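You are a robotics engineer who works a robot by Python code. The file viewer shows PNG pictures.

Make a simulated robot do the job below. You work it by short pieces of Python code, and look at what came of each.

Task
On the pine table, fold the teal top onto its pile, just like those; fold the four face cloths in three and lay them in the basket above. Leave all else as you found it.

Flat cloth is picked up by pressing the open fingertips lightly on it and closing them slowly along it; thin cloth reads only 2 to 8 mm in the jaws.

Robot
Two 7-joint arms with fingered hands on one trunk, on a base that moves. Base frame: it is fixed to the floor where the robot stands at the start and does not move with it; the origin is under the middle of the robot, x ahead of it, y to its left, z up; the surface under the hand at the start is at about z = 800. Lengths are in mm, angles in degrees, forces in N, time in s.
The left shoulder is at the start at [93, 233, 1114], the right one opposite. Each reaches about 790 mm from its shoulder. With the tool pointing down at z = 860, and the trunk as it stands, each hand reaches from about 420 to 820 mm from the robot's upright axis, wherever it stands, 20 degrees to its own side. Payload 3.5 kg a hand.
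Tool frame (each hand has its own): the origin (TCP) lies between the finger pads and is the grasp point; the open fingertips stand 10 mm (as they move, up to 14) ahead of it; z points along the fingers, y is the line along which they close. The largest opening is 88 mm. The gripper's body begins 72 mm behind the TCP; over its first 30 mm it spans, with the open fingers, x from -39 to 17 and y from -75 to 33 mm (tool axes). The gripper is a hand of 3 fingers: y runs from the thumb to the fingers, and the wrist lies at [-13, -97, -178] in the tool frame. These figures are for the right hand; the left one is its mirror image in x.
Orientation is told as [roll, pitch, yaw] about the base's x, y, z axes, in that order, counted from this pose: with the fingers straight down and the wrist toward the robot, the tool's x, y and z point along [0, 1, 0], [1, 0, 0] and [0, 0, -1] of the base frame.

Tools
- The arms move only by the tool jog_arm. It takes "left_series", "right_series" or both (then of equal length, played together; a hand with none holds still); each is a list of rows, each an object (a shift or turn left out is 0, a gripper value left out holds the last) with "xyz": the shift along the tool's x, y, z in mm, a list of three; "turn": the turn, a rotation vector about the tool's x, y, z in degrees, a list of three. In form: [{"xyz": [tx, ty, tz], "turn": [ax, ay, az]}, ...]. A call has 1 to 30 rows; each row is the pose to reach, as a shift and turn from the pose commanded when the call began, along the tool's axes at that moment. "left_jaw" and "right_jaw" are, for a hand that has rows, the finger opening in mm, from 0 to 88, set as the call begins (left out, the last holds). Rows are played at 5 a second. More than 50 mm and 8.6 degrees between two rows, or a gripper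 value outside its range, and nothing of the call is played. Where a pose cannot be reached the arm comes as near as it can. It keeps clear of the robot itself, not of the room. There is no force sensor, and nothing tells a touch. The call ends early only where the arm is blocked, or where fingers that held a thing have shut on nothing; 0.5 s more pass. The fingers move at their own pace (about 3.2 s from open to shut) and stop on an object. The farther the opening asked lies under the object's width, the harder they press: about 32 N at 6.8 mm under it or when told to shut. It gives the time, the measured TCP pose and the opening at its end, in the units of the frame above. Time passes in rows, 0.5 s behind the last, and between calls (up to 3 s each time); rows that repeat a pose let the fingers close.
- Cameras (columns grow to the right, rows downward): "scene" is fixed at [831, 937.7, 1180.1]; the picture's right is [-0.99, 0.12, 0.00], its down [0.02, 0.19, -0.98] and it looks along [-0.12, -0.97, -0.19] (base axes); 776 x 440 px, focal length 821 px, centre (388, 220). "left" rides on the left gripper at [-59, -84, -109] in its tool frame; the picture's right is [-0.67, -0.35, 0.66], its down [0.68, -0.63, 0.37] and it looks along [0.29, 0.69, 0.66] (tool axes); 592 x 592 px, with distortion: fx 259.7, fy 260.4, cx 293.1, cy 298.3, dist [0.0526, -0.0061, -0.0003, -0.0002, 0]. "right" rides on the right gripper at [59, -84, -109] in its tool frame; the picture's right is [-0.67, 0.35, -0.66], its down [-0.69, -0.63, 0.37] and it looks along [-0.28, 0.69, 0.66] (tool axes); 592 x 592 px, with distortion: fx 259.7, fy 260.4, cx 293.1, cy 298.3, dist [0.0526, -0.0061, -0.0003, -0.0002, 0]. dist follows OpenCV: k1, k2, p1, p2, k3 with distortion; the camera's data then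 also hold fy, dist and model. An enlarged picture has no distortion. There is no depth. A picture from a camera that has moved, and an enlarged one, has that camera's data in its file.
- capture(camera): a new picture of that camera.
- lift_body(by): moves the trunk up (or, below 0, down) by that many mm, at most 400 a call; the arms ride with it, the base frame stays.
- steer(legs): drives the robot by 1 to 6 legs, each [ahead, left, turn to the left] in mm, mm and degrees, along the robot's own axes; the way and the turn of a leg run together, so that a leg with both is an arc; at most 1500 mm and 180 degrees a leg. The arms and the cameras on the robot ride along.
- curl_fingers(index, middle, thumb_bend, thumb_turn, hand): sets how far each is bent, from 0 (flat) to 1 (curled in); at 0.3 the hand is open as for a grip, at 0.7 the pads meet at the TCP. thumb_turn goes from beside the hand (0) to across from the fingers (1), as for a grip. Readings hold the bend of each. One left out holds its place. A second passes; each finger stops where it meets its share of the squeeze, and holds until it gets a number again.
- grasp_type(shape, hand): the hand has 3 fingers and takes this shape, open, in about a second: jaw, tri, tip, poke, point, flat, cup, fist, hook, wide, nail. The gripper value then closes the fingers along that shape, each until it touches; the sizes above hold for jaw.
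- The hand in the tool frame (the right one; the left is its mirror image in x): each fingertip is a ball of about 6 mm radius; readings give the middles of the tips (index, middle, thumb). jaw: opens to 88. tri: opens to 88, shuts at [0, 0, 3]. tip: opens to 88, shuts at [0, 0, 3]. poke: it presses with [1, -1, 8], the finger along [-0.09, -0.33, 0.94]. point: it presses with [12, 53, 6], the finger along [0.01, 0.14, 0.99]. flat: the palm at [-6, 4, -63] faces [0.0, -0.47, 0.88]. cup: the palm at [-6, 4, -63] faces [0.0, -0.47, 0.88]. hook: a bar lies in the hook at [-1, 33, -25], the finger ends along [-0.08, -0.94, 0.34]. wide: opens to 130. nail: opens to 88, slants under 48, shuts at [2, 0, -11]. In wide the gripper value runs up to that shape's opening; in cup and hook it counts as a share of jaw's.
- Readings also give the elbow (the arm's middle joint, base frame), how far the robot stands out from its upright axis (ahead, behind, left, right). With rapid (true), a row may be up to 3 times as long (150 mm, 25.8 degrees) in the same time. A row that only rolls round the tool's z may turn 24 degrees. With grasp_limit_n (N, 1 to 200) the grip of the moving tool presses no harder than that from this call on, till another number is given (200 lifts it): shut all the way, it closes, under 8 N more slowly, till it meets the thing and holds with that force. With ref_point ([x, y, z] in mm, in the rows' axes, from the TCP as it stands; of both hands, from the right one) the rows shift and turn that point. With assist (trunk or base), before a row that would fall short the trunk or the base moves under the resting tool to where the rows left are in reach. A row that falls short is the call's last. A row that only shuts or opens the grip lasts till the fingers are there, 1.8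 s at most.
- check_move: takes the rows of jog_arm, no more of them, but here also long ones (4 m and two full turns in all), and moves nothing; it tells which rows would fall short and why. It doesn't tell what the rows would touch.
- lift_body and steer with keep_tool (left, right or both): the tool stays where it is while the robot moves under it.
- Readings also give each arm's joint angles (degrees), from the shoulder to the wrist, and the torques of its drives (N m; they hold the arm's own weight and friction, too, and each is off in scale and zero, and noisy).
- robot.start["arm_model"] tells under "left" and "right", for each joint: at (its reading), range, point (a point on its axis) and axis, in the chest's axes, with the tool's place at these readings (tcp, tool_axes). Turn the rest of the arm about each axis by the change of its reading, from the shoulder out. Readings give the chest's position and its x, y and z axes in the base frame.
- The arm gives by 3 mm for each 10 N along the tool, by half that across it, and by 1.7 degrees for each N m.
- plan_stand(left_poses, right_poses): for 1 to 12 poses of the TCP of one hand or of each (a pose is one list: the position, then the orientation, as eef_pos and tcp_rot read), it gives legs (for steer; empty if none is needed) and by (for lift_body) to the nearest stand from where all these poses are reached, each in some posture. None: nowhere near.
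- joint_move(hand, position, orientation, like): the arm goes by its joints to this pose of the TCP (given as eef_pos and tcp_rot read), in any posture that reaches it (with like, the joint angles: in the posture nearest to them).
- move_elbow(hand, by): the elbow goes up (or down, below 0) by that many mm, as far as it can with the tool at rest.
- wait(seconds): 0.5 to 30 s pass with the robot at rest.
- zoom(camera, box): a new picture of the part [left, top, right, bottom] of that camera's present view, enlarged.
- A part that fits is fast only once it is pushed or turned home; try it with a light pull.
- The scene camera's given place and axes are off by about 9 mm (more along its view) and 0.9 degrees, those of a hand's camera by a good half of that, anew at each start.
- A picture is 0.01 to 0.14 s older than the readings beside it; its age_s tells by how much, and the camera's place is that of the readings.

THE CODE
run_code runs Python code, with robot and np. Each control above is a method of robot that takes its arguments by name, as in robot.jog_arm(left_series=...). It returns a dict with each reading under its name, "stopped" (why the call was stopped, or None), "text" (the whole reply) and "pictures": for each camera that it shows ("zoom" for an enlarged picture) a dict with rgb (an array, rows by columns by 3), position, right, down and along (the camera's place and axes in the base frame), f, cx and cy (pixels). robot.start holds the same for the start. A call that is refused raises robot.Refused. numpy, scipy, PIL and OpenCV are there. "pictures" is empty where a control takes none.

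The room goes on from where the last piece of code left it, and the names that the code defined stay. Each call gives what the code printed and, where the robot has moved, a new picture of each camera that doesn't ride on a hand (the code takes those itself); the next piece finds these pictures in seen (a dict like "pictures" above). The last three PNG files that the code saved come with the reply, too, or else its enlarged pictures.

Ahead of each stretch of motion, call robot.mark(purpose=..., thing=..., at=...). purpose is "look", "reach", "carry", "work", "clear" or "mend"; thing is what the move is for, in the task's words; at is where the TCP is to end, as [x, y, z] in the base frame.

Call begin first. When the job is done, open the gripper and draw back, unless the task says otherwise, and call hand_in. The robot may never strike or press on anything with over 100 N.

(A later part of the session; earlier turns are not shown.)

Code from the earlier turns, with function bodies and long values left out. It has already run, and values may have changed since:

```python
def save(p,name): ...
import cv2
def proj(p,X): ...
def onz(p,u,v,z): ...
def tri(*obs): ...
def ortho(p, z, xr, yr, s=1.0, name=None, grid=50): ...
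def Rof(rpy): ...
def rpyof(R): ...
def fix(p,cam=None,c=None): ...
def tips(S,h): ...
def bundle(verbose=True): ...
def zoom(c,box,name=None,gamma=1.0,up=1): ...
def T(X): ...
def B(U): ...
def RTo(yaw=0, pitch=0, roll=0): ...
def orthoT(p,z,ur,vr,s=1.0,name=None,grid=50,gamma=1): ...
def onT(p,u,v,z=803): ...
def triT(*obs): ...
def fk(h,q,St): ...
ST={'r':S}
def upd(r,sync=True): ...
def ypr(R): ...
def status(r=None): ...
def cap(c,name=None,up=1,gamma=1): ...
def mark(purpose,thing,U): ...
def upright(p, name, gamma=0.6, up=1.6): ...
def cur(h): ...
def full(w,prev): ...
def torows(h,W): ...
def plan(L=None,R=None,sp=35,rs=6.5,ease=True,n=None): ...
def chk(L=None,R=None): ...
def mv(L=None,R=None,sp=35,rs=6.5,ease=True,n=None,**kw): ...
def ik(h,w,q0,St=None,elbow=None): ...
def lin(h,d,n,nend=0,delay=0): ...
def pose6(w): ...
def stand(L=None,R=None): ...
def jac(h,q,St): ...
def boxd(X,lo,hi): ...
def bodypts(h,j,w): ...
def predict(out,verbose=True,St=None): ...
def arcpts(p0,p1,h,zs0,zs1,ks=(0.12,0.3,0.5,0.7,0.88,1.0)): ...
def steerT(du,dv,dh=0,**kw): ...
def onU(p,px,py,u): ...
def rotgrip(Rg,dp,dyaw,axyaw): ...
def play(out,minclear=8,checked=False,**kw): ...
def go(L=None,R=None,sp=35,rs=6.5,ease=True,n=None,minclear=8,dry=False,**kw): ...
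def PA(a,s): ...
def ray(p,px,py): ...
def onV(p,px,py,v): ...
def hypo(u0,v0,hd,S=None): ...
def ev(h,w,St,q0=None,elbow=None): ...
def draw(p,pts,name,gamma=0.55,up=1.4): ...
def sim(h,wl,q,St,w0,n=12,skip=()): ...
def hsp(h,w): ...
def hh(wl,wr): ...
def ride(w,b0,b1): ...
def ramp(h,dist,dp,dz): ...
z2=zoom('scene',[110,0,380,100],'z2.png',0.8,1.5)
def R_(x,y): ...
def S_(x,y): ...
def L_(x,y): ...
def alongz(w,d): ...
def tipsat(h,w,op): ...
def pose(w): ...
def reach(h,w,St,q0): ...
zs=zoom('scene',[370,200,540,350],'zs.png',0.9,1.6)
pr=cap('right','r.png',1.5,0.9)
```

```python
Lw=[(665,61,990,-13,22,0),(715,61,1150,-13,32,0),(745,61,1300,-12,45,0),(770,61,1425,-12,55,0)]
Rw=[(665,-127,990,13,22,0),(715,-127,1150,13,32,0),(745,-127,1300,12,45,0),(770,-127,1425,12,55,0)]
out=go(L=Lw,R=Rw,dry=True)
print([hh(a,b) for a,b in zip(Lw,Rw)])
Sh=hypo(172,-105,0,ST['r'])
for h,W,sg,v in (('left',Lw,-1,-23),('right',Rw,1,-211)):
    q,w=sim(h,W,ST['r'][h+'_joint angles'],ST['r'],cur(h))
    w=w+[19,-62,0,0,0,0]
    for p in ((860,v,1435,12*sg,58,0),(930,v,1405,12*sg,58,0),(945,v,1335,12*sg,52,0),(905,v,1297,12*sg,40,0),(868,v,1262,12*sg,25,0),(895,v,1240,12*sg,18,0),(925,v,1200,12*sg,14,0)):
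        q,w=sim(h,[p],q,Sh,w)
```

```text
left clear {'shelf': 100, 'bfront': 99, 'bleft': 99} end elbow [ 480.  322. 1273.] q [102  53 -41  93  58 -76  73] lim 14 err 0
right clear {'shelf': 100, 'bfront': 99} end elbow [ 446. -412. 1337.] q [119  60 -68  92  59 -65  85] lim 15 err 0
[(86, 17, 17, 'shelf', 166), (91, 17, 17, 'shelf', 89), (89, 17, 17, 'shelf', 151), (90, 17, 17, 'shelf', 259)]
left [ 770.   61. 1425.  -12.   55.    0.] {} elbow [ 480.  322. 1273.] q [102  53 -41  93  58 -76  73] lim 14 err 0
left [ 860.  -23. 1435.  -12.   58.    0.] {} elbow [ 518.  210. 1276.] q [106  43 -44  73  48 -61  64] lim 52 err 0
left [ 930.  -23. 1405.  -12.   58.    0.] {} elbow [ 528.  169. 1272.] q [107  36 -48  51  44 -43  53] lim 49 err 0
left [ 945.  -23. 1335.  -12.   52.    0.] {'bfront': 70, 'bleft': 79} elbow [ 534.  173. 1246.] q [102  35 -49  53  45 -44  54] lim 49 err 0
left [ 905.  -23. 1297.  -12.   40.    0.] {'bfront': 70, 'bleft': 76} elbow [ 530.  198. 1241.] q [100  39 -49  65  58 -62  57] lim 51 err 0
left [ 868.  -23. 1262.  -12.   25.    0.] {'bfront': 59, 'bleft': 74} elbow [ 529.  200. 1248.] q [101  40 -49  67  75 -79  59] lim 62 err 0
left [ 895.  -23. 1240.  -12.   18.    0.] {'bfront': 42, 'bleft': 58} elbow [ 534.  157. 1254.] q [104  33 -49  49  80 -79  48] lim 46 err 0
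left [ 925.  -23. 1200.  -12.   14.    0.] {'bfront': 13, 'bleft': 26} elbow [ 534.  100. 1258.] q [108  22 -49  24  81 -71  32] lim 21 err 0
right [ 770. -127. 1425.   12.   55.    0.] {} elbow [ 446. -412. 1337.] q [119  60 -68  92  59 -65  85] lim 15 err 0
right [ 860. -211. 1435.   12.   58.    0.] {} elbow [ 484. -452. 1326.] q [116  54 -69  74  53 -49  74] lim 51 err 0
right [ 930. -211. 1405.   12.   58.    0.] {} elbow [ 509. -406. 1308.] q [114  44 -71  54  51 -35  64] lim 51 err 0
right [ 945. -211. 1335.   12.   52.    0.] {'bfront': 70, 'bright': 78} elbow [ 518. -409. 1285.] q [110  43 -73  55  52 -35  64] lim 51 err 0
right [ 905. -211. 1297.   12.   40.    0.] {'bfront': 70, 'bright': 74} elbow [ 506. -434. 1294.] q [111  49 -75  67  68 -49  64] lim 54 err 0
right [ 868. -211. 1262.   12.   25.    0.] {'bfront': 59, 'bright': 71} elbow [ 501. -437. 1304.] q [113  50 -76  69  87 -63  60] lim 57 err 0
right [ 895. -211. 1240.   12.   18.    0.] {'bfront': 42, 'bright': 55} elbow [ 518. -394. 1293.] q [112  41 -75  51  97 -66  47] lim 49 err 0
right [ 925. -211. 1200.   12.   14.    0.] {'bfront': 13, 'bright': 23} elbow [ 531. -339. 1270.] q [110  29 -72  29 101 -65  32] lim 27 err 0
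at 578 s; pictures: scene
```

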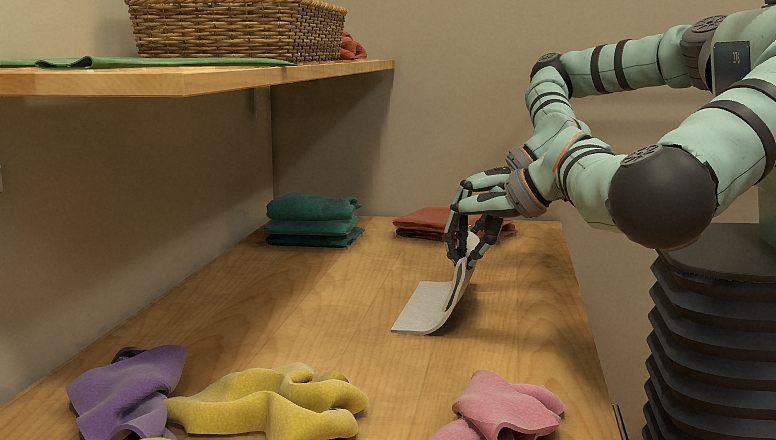

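```python
go(L=[(665,61,990,-13,24,0),(715,61,1150,-13,36,0),(730,61,1225,-12,45,0)],R=[(665,-127,990,13,24,0),(715,-127,1150,13,36,0),(730,-127,1225,12,45,0)],sp=32,quiet=True)
zs=zoom('scene',[280,0,500,200],'zs.png',0.9,1.6)
pl=cap('left','l.png',1.5,0.9);pr=cap('right','r.png',1.5,0.9)
```

```text
left clear {'shelf': 104, 'bfront': 105, 'bleft': 105} end elbow [ 464.  374. 1188.] q [ 82  59 -46 119  51 -85  92] lim 14 err 0
right clear {'shelf': 104, 'bfront': 105} end elbow [ 451. -452. 1274.] q [103  65 -73 119  49 -77 108] lim 15 err 0
at 582 s; pictures: scene, zs.png, l.png, r.png
```

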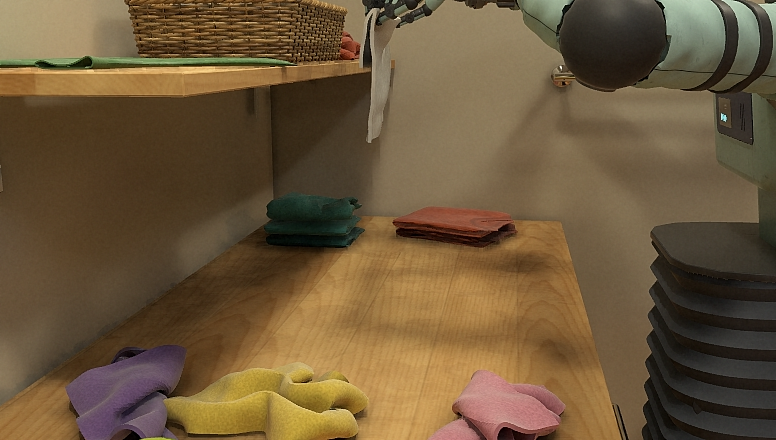

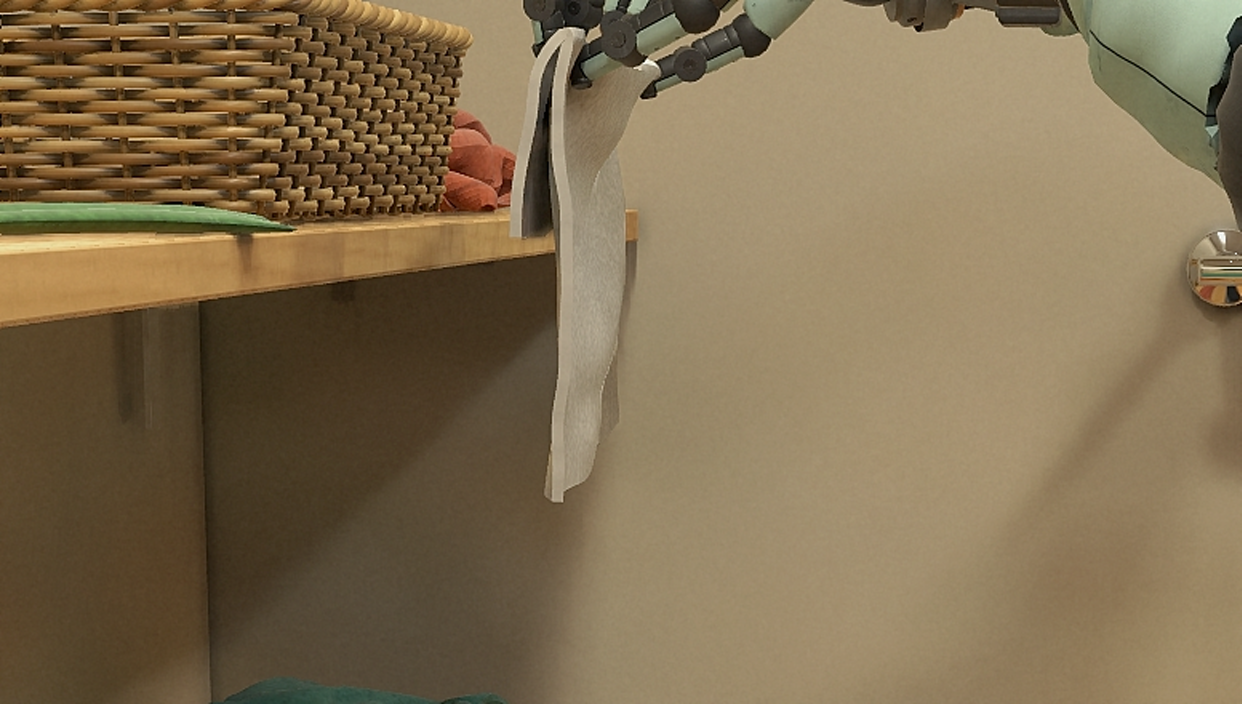

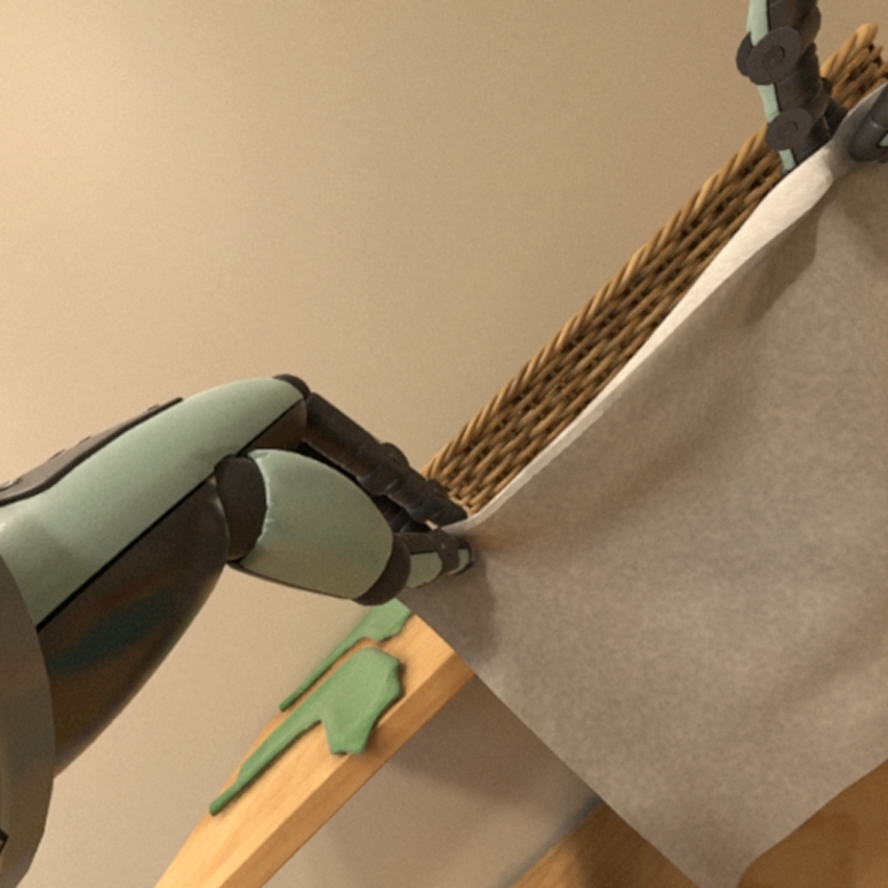

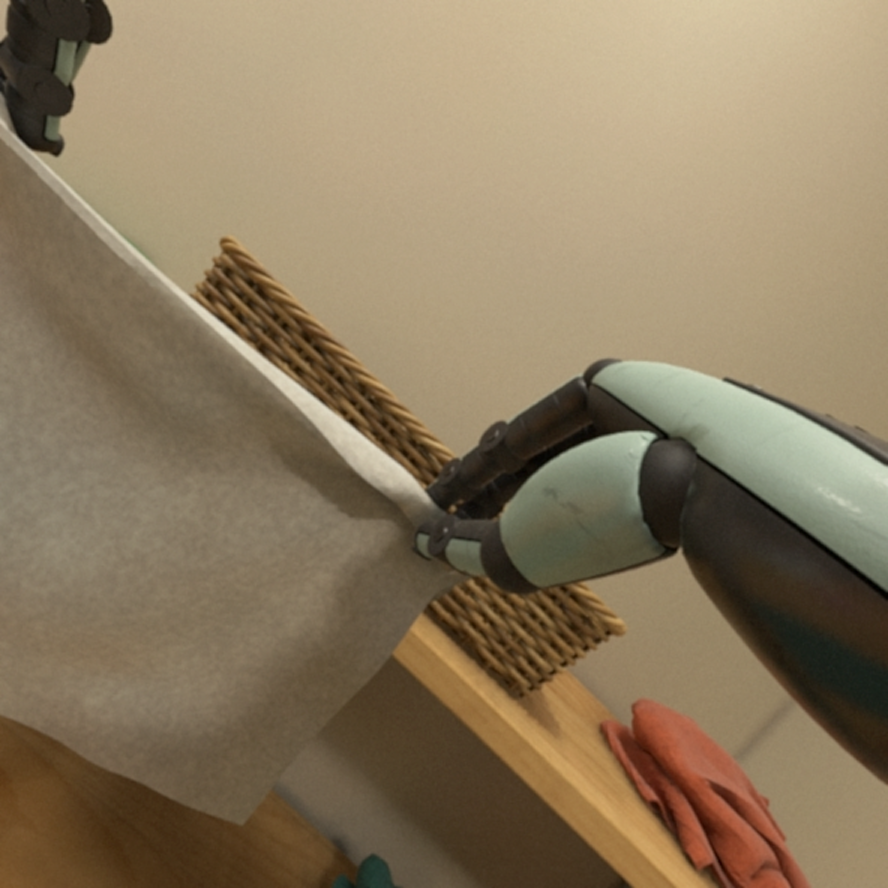

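```python
print('B',onV(zs,558/1.6,501/1.6,88),'A',onV(zs,516/1.6,236/1.6,88),'apex',onV(zs,570/1.6,30/1.6,88))
print('C',triT((pr,243/1.5,823/1.5),(zs,617/1.6,425/1.6)),onU(pr,243/1.5,823/1.5,745))
print('rimFR',triT((pr,626/1.5,630/1.5),(zs,473/1.6,38/1.6)),triT((pr,626/1.5,630/1.5),(pl,868/1.5,28/1.5)))
print('botFR',triT((pr,520/1.5,695/1.5),(zs,441/1.6,210/1.6)))
print('rimFL',triT((pr,226/1.5,238/1.5),(z2,805/1.5,0/1.5)),onU(pr,226/1.5,238/1.5,838))
status()
```

```text
B [ 729.1   88.  1060.7] A [ 744.3   88.  1156.6] apex [ 724.4   88.  1228.9]
C (array([ 749.2, -161. , 1072.6]), [6.9, 6.9]) [ 745.  -157.2 1086.4]
rimFR (array([ 834.6, -288. , 1245.9]), [2.2, 2.2]) (array([ 845. , -295.7, 1246.5]), [1.8, 1.8])
botFR (array([ 849.5, -277.3, 1163.2]), [1.7, 1.7])
rimFL (array([ 833.3,   59.9, 1243.5]), [2.0, 2.0]) [ 838.    63.  1245.6]
t 580.7 stopped None base [153.3 -43.1] 0.0 chest [ 164.5  -44.  1167.6] bow 7.0 travel [-243.0, 211.0] out [600.0, 250.0, 490.0, 470.0]
  left [ 728.6   61.5 1226.9] [-11.9  45.   -0.1] w 0.0 elbow [ 462.   374.2 1191. ] q [ 82  60 -45 120  52 -86  93]
  right [ 729.5 -127.8 1227. ] [11.3 45.2  0.6] w 0.0 elbow [ 451.9 -454.4 1272. ] q [102  64 -72 120  50 -79 108]
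at 582 s; pictures: none, as the robot has not moved
```

```python
go(L=[(745,61,1330,-12,50,0),(775,52,1435,-12,55,0)],R=[(745,-127,1330,12,50,0),(775,-136,1435,12,55,0)],sp=34,quiet=True)
steerT(18,-62)
pl=cap('left','l.png',1.5,0.9);pr=cap('right','r.png',1.5,0.9)
```

```text
left clear {} end elbow [ 483.  311. 1281.] q [104  51 -42  89  58 -76  72] lim 26 err 0
right clear {} end elbow [ 445. -414. 1338.] q [119  60 -67  90  61 -64  82] lim 26 err 0
t 586.6 stopped None base [ 174.3 -108.1] -0.2 chest [ 185.  -109.8 1165.8] bow 7.2 travel [-242.0, 212.0] out [640.0, 250.0, 430.0, 440.0]
  left [ 793.7  -15.  1435.8] [-12.3  54.6   0.2] w 0.0 elbow [ 500.3  248.9 1283. ] q [105  52 -41  90  59 -77  72]
  right [ 794.1 -204.9 1435.4] [11.4 54.9  0.5] w 0.0 elbow [ 461.4 -477.7 1339. ] q [119  60 -66  90  62 -65  82]
at 587 s; pictures: scene, l.png, r.png
```

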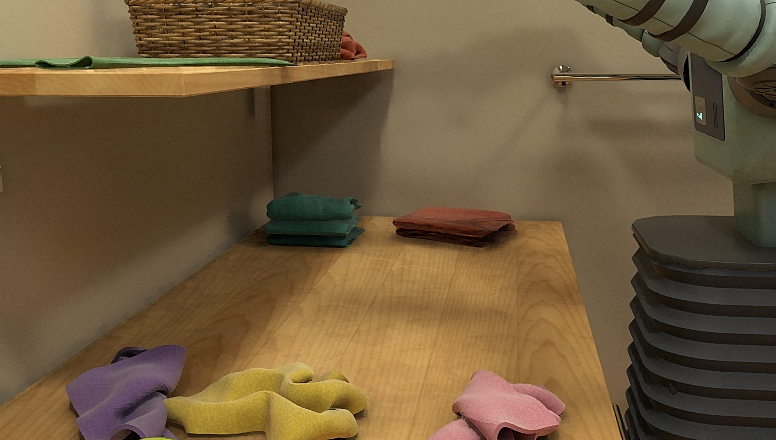

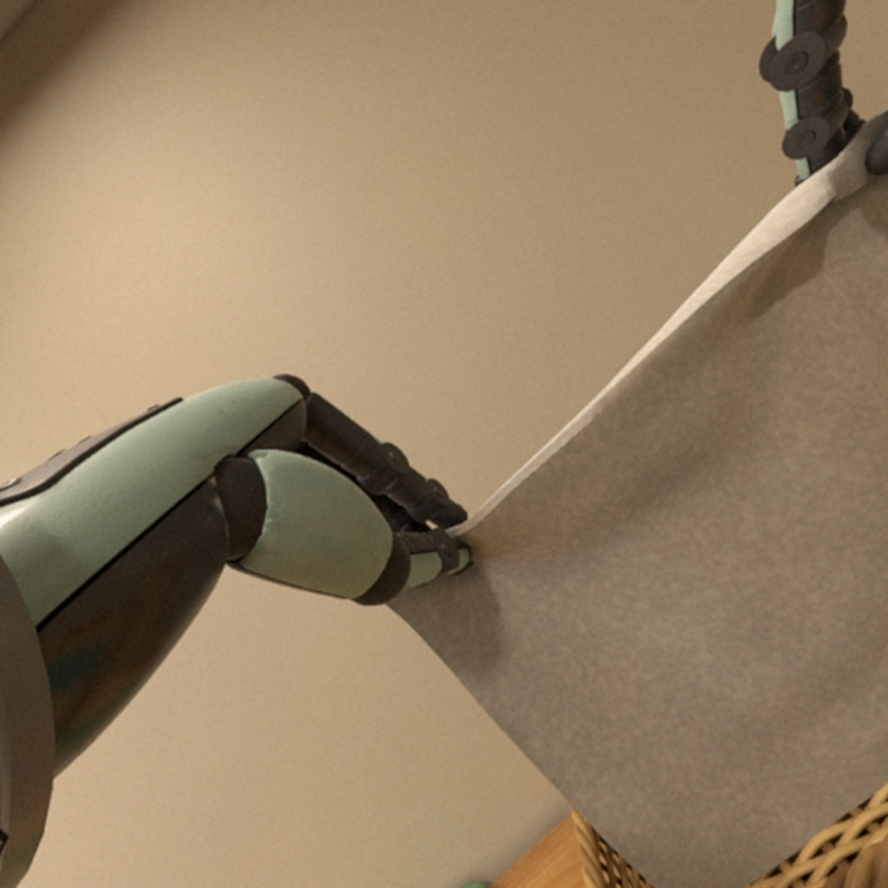

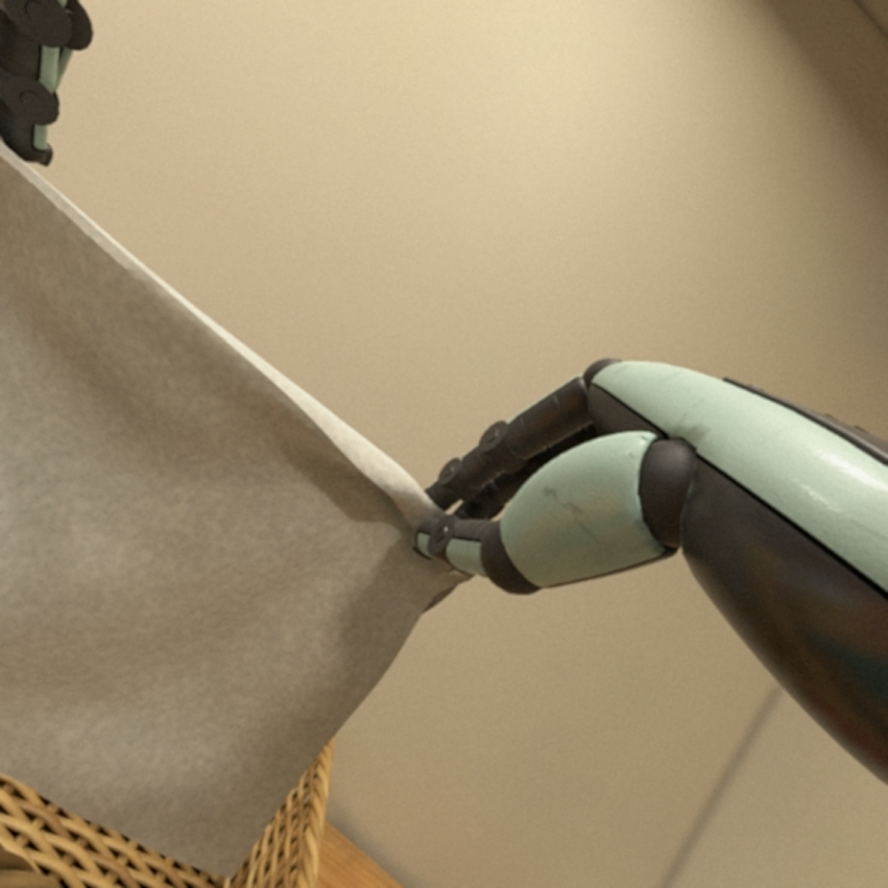

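```python
vl,vr=-19,-206
go(L=[(870,vl,1436,-12,56,0),(930,vl,1415,-12,54,0),(955,vl,1355,-12,46,0)],R=[(870,vr,1436,12,56,0),(930,vr,1415,12,54,0),(955,vr,1350,12,46,0)],sp=[26,22,18])
pl=cap('left','l.png',1.5,0.9);pr=cap('right','r.png',1.5,0.9)
zs=zoom('scene',[110,0,380,100],'zs.png',0.8,1.5)
```

```text
left clear {'bfront': 100, 'bleft': 110} end elbow [ 531.  134. 1278.] q [110  30 -48  36  60 -46  36] lim 33 err 0
right clear {'bfront': 95, 'bright': 106} end elbow [ 522. -366. 1297.] q [114  35 -70  38  73 -38  41] lim 35 err 0
t 593.8 stopped None base [ 174.2 -107.7] -0.1 chest [ 184.4 -105.8 1166.5] bow 7.1 travel [-242.0, 212.0] out [800.0, 250.0, 330.0, 320.0]
  left [ 953.1  -14.4 1355.8] [-11.9  46.1  -0.4] w 0.0 elbow [ 529.8  143.9 1275. ] q [108  31 -45  39  59 -48  38]
  right [ 955.3 -200.4 1351.7] [12.  46.1 -0. ] w 0.0 elbow [ 519.  -365.7 1301. ] q [114  36 -70  40  72 -39  43]
at 595 s; pictures: scene, l.png, r.png, zs.png
```

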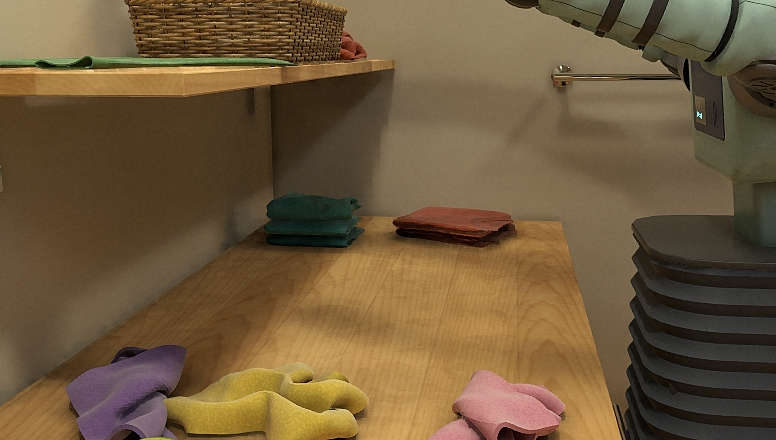

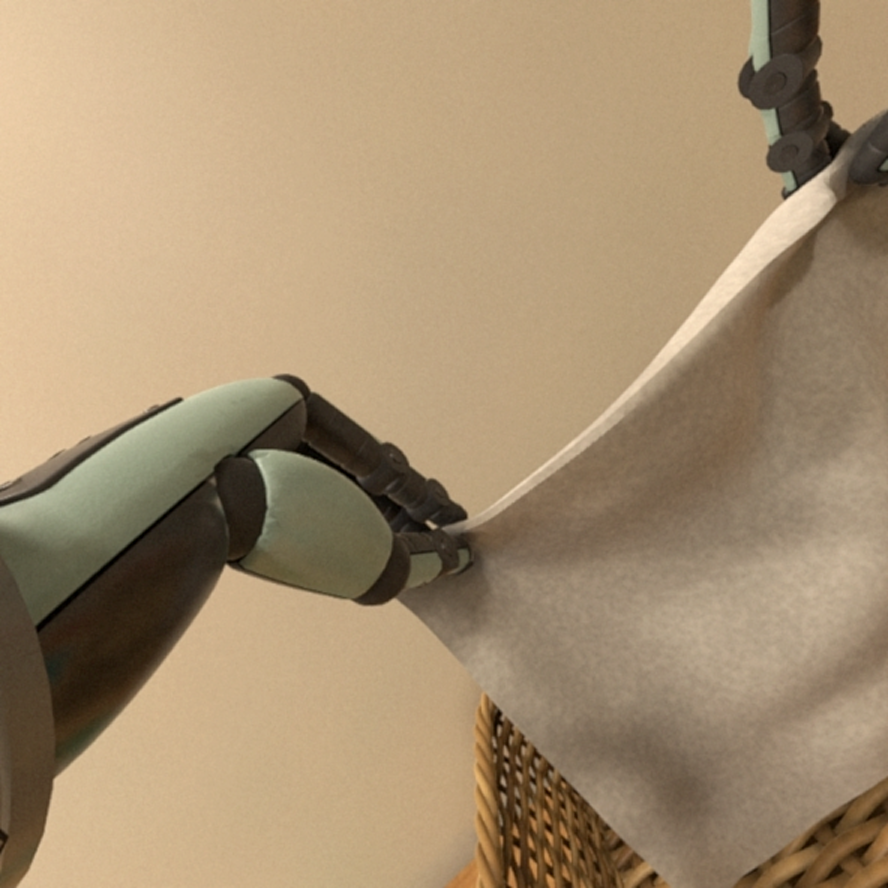

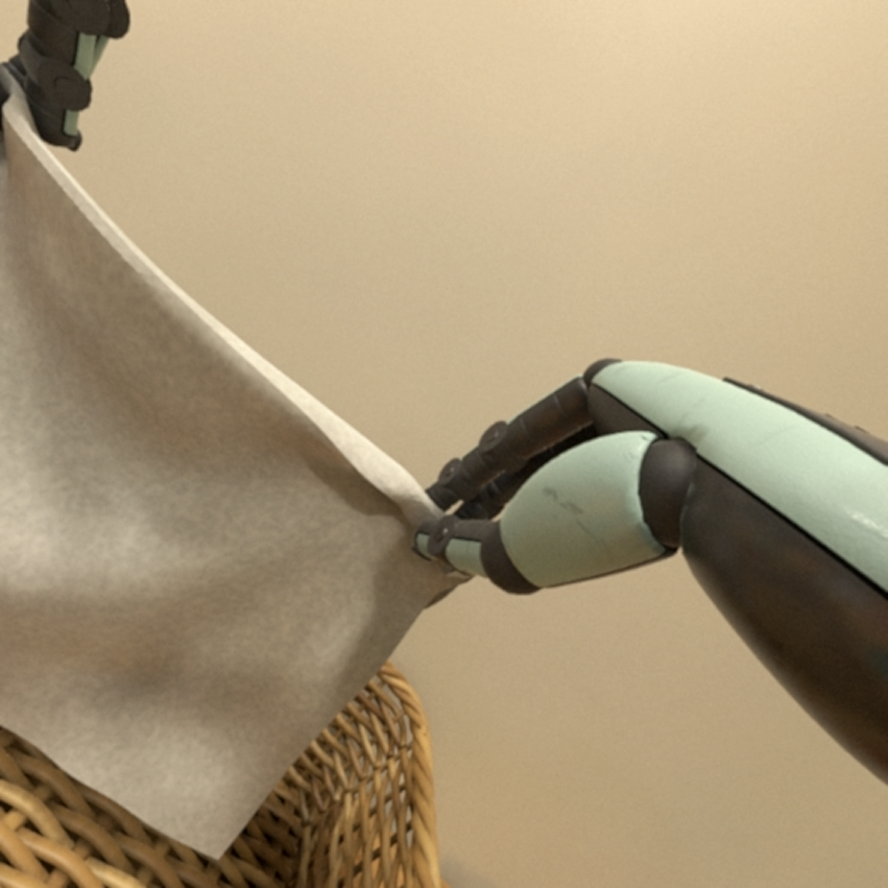

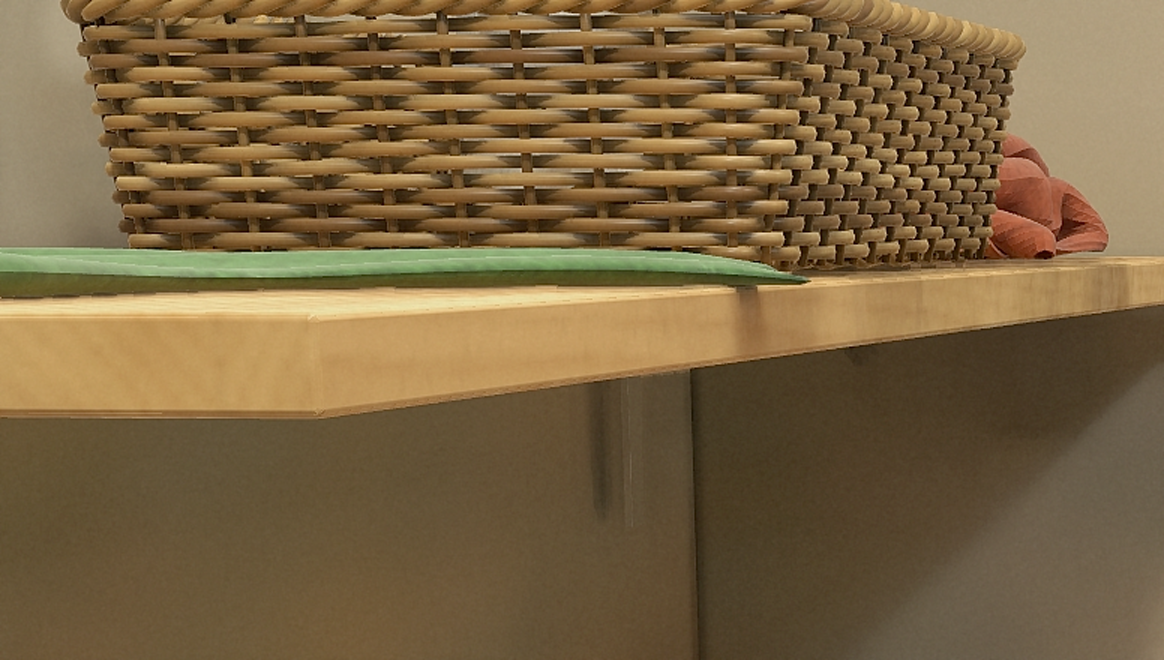

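```python
vl,vr=-21,-210
P=[(948,1338,44),(926,1314,38),(893,1284,30),(866,1265,24),(886,1250,20),(911,1232,18),(930,1210,18)]
Lw=[(u,vl,z,-12,p,0) for u,z,p in P];Rw=[(u,vr,z-(5 if i<5 else 2),12,p,0) for i,(u,z,p) in enumerate(P)]
mark('carry','grey face cloth',Rw[-1][:3])
go(L=Lw,R=Rw,sp=14,rs=4,minclear=6)
pl=cap('left','l.png',1.5,0.9);pr=cap('right','r.png',1.5,0.9)
```

```text
left clear {'shelf': 101, 'bfront': 17, 'bback': 101, 'bleft': 27} end elbow [ 538.  120. 1247.] q [105  25 -46  32  75 -70  36] lim 29 err 0
right clear {'shelf': 99, 'bfront': 15, 'bback': 101, 'bright': 24} end elbow [ 533. -356. 1268.] q [109  32 -70  36  95 -62  36] lim 34 err 0
t 599.6 stopped None base [ 174.2 -107.7] -0.1 chest [ 184.6 -105.8 1166.6] bow 7.1 travel [-242.0, 212.0] out [790.0, 250.0, 320.0, 320.0]
  left [ 928.4  -16.9 1209.5] [-11.9  18.1  -0.4] w 0.0 elbow [ 537.2  135.6 1246. ] q [104  28 -48  38  77 -71  39]
  right [ 929.2 -205.6 1209.1] [12.3 18.4 -0.2] w 0.0 elbow [ 529.7 -362.8 1270. ] q [109  33 -70  39  93 -62  39]
at 600 s; pictures: scene, l.png, r.png
```

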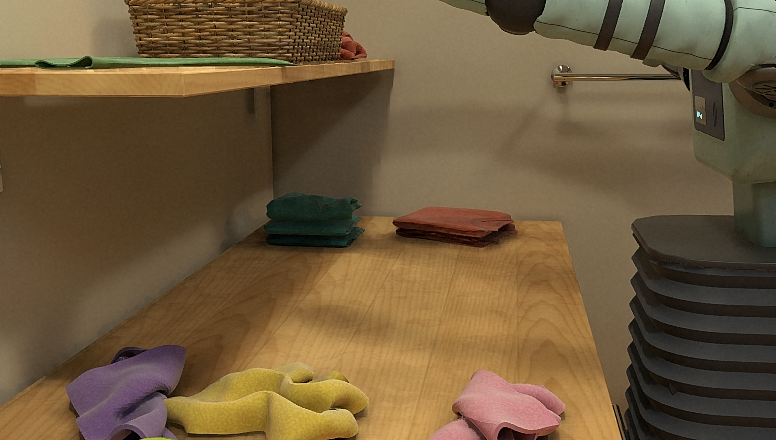

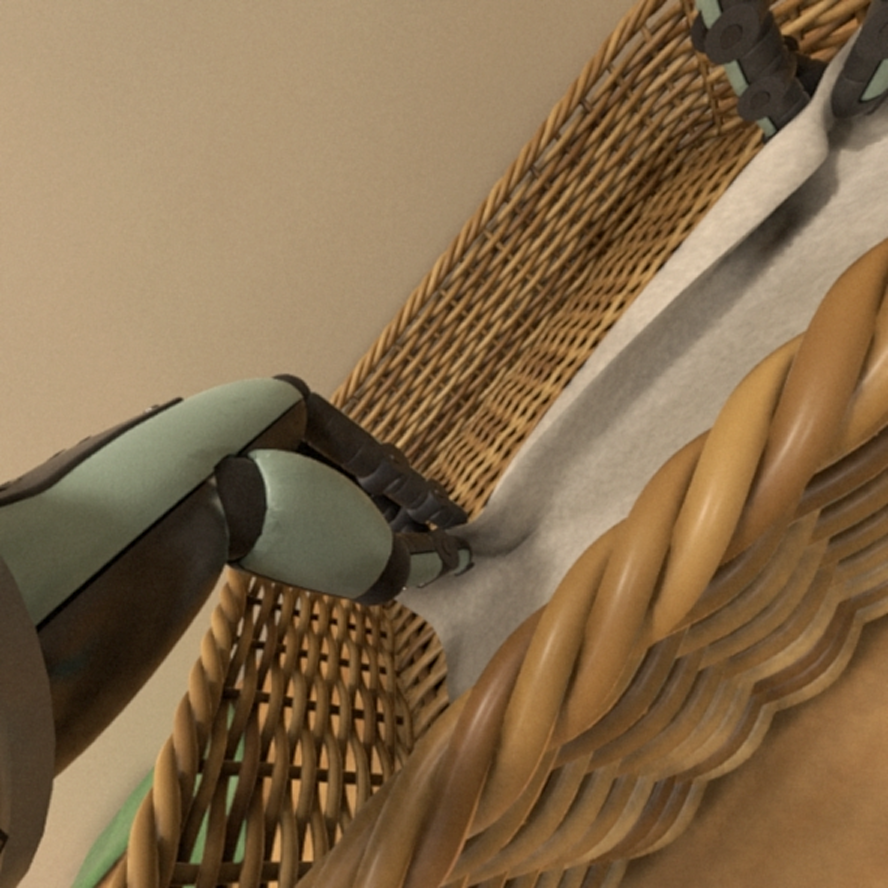

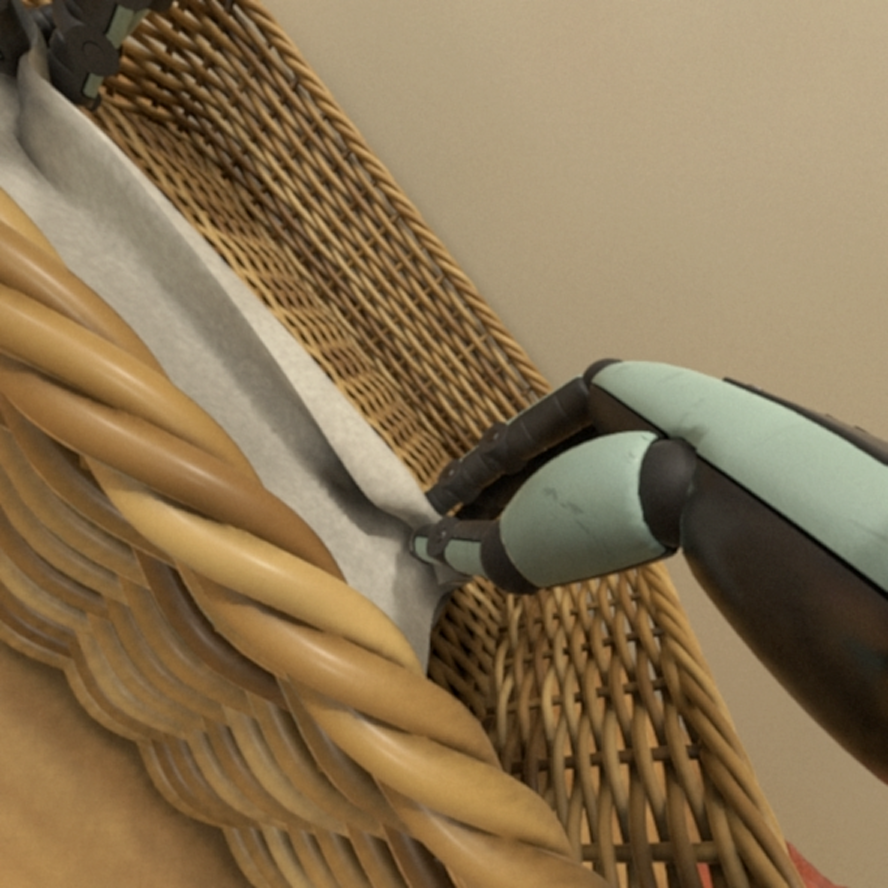

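```python
mark('clear','grey face cloth',(860,-210,1330))
go(L=[(936,-21,1205,-12,18,0)],R=[(936,-210,1204,12,18,0)],n=7,lj=36,rj=36,minclear=6,quiet=True)
go(L=[(935,-21,1250,-12,22,0),(915,-15,1305,-10,15,0),(890,-10,1335,-10,5,0)],R=[(935,-210,1250,12,22,0),(915,-215,1305,10,15,0),(890,-220,1335,10,5,0)],sp=22,minclear=6)
pl=cap('left','l.png',1.5,0.9);pr=cap('right','r.png',1.5,0.9)
zs=zoom('scene',[110,0,380,100],'zs.png',0.8,1.5)
```

```text
left clear {'shelf': 96, 'back': 119, 'bfront': 12, 'bback': 94, 'bleft': 23} end elbow [ 537.  110. 1251.] q [106  24 -48  27  77 -67  32] lim 25 err 0
right clear {'shelf': 95, 'back': 119, 'bfront': 11, 'bback': 94, 'bright': 21} end elbow [ 534. -346. 1264.] q [109  30 -69  32  95 -61  33] lim 29 err 0
left clear {'shelf': 108, 'bfront': 22, 'bback': 101, 'bleft': 32} end elbow [ 461.   32. 1375.] q [ 114   28  -26   36   72 -109   48] lim 1 err 61
right clear {'shelf': 108, 'bfront': 21, 'bback': 100, 'bright': 30} end elbow [ 488. -290. 1358.] q [  84   57  -31  120   93 -141   97] lim -34 err 80
left hand would fall short: row 5, 6, 7, 8 (row 5: the arm is stretched; short by 20.0 mm and 3.0 degrees; no clear posture reaches the last pose from here; it does with the base 100.0 mm ahead and 0.0 to the left; it does with the tool turned by [-13.0, -27.0, 0.0] degrees about the base axes; with assist the robot looks for a place from which the rows are in reach)
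right hand would fall short: row 5, 6, 7, 8 (row 5: the arm is stretched; short by 19.0 mm and 3.0 degrees; no clear posture reaches the last pose from here; it does with the base 100.0 mm ahead and 0.0 to the left; it does with the tool turned by [-3.0, -30.0, 0.0] degrees about the base axes; with assist the robot looks for a place from which the rows are in reach)
Traceback (most recent call last):
  File "code235", line 3, in <module>
    go(L=[(935,-21,1250,-12,22,0),(915,-15,1305,-10,15,0),(890,-10,1335,-10,5,0)],R=[(935,-210,1250,12,22,0),(915,-215,1305,10,15,0),(890,-220,1335,10,5,0)],sp=22,minclear=6)
    ~~^^^^^^^^^^^^^^^^^^^^^^^^^^^^^^^^^^^^^^^^^^^^^^^^^^^^^^^^^^^^^^^^^^^^^^^^^^^^^^^^^^^^^^^^^^^^^^^^^^^^^^^^^^^^^^^^^^^^^^^^^^^^^^^^^^^^^^^^^^^^^^^^^^^^^^^^^^^^^^^^^^^^^^^^
  File "code78", line 16, in go
    if not dry: raise RuntimeError('not in reach')
                ^^^^^^^^^^^^^^^^^^^^^^^^^^^^^^^^^^
RuntimeError: not in reach
at 602 s; pictures: scene
```

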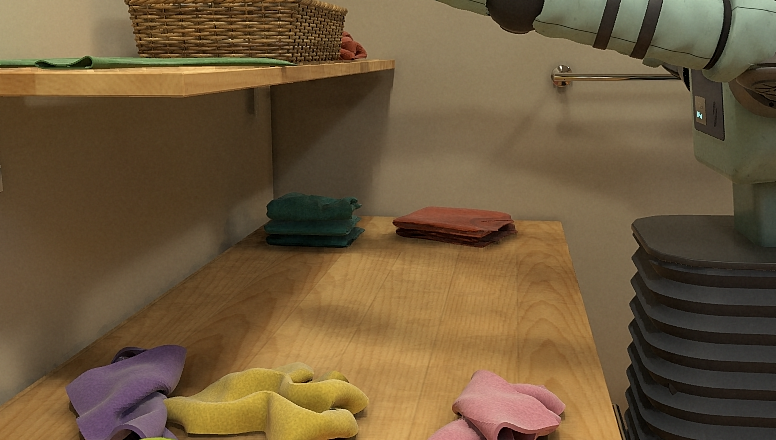

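```python
pl0=cap('left','l0.png',1.5,0.9)
go(L=[(934,-21,1250,-12,25,0),(922,-15,1300,-12,28,0),(903,-10,1335,-12,26,0)],R=[(934,-210,1250,12,25,0),(922,-215,1300,12,28,0),(903,-220,1335,12,26,0)],sp=22,minclear=6)
pl=cap('left','l.png',1.5,0.9);pr=cap('right','r.png',1.5,0.9)
```

```text
left clear {'shelf': 109, 'bfront': 22, 'bback': 102, 'bleft': 31} end elbow [ 523.  138. 1299.] q [113  31 -45  37  78 -75  39] lim 30 err 0
right clear {'shelf': 109, 'bfront': 21, 'bback': 102, 'bright': 30} end elbow [ 512. -372. 1320.] q [118  38 -67  40  95 -66  38] lim 34 err 0
t 604.3 stopped None base [ 174.2 -107.7] -0.1 chest [ 184.7 -105.7 1165.8] bow 7.1 travel [-242.0, 212.0] out [770.0, 250.0, 330.0, 340.0]
  left [ 901.5   -5.4 1334.9] [-11.9  26.3  -0.2] w 35.7 elbow [ 522.4  148.2 1295. ] q [112  33 -44  41  78 -77  41]
  right [ 901.1 -215.4 1336.3] [12.3 25.9 -0.2] w 37.4 elbow [ 507.8 -373.9 1324. ] q [119  38 -68  41  96 -67  40]
at 604 s; pictures: scene, l0.png, l.png, r.png
```

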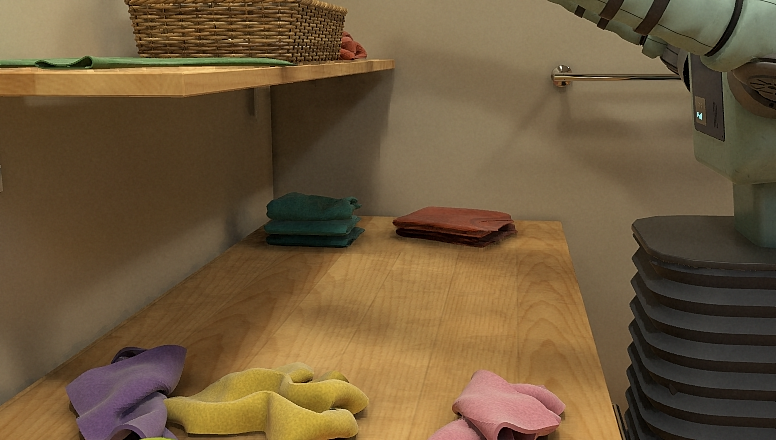

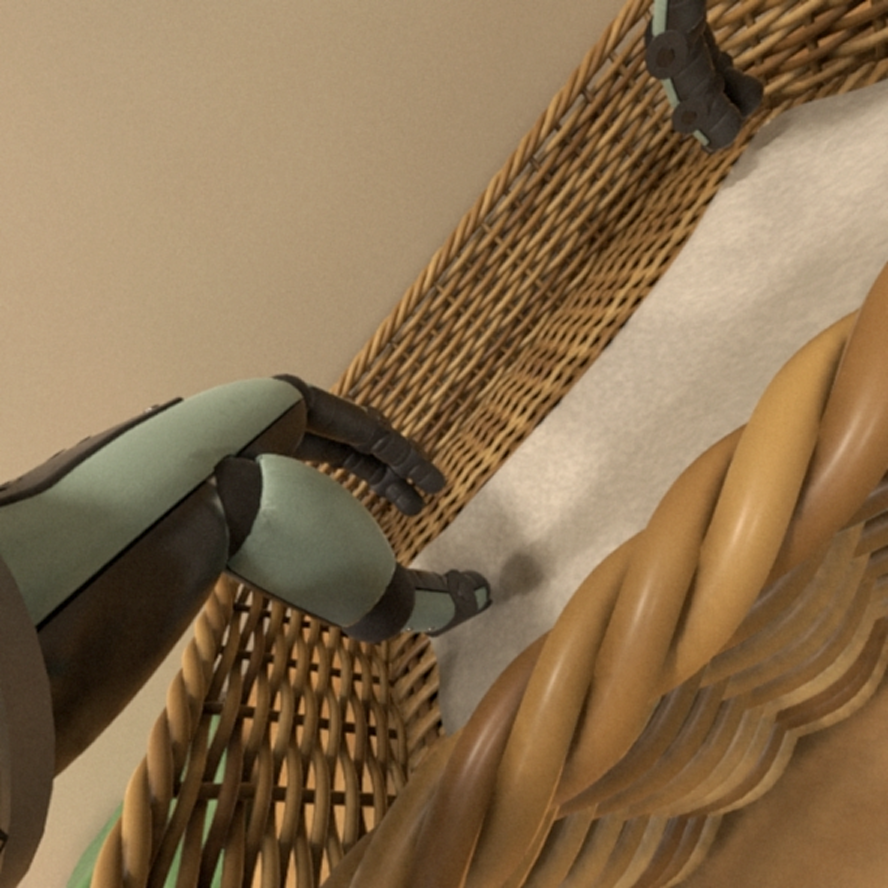

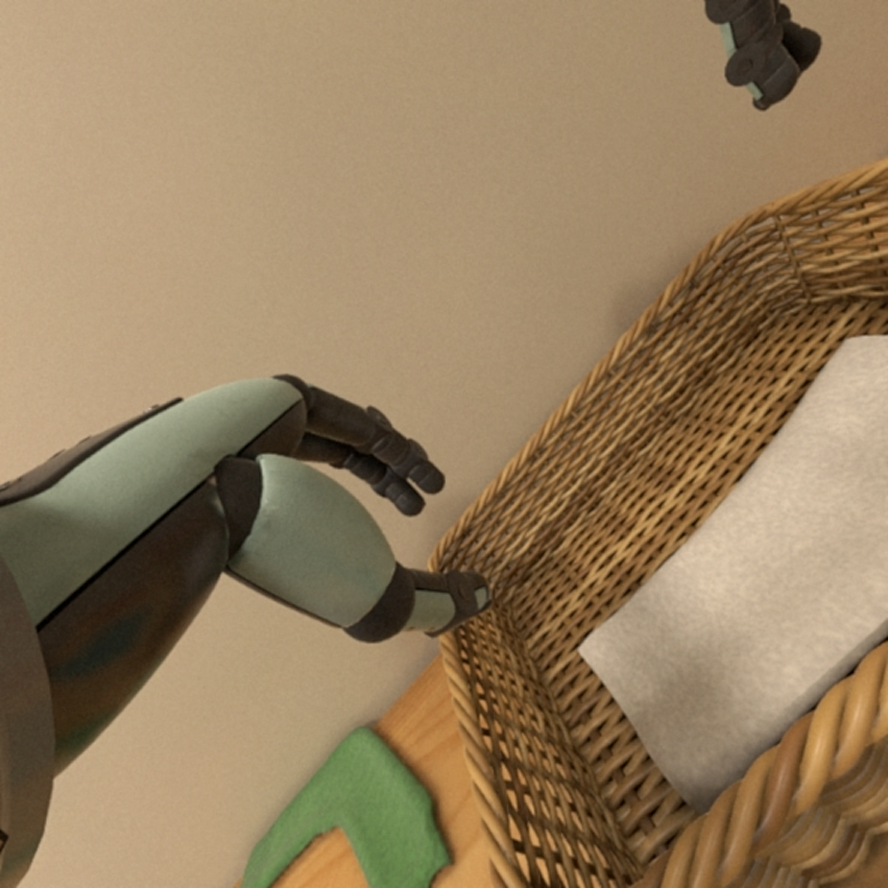

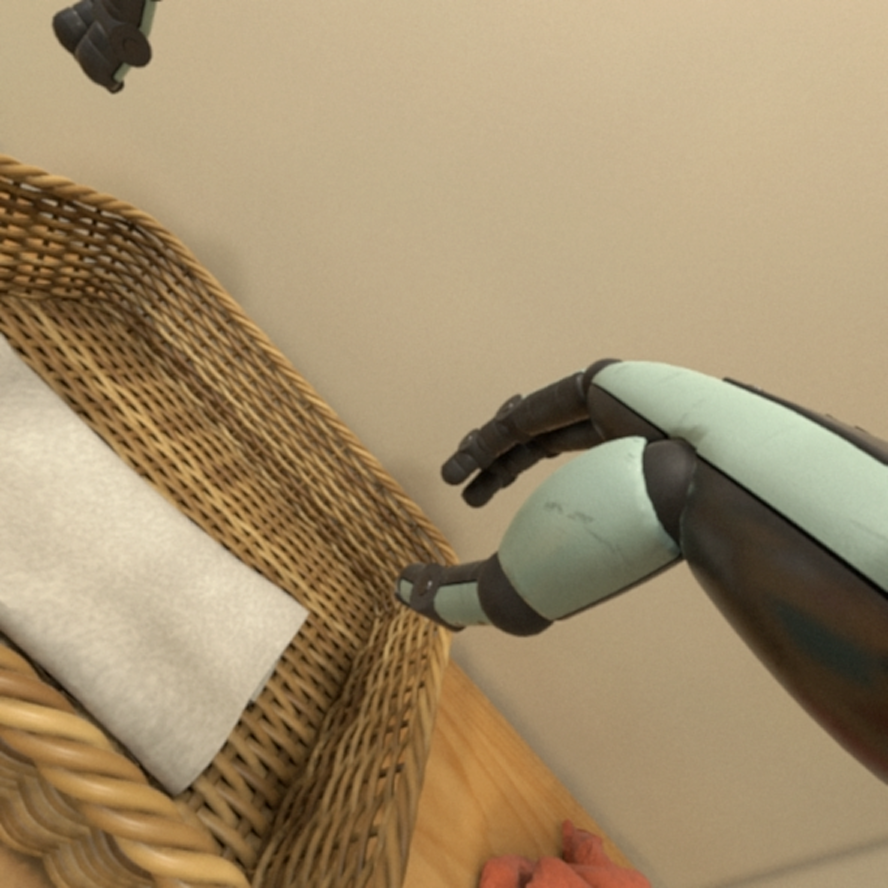

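```python
print('far R',triT((pr,308/1.5,611/1.5),(pl,848/1.5,338/1.5)))
print('far L',[onT(pl,579/1.5,650/1.5,z) for z in (1180,1190)])
print('near R',[onT(pr,175/1.5,795/1.5,z) for z in (1175,1185)],'near L',[onT(pl,700/1.5,812/1.5,z) for z in (1175,1185)])
# floor height by matching weave between the two cameras
def ncc_h(pa,pb,ur,vr,zs):
    res=[]
    U,V=np.meshgrid(np.arange(*ur,1.),np.arange(*vr,1.),indexing='ij')
    for z in zs:
        X=B(np.stack([U,V,np.full_like(U,z)],-1).reshape(-1,3));ims=[]
        for p in (pa,pb):
            xy=proj(fix(p),X).reshape(*U.shape,2).astype(np.float32)
            g=cv2.remap(cv2.cvtColor(p['rgb'],cv2.COLOR_RGB2GRAY),xy[...,0],xy[...,1],cv2.INTER_LINEAR).astype(float)
            g-=cv2.GaussianBlur(g,(0,0),6);ims.append(g)
        res.append((ims[0]*ims[1]).sum()/np.sqrt((ims[0]**2).sum()*(ims[1]**2).sum()))
    return np.round(res,2)
zz=np.arange(1156,1182,2);print(zz,ncc_h(pl,pr,(975,1030),(-180,-50),zz))
orthoT(pl,1182,(820,1090),(-310,80),2.5,'o1.png',gamma=1.0)
orthoT(pr,1182,(820,1090),(-310,80),2.5,'o2.png',gamma=1.0)
z5=zoom('right',[80,370,240,560],'z5.png',1.2,1.5)
```

```text
far R (array([ 971.3, -227.3, 1189.7]), [0.8, 0.8])
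far L [array([ 960.7,   18.2, 1180. ]), array([ 951.8,   15.5, 1190. ])]
near R [array([ 875.6, -233.3, 1175. ]), array([ 870.8, -230.9, 1185. ])] near L [array([ 873.6,   16.2, 1175. ]), array([ 868.8,   13.6, 1185. ])]
[1156 1158 1160 1162 1164 1166 1168 1170 1172 1174 1176 1178 1180] [0.59 0.68 0.78 0.86 0.9  0.9  0.83 0.72 0.58 0.46 0.36 0.28 0.22]
at 604 s; pictures: o1.png, o2.png, z5.png
```

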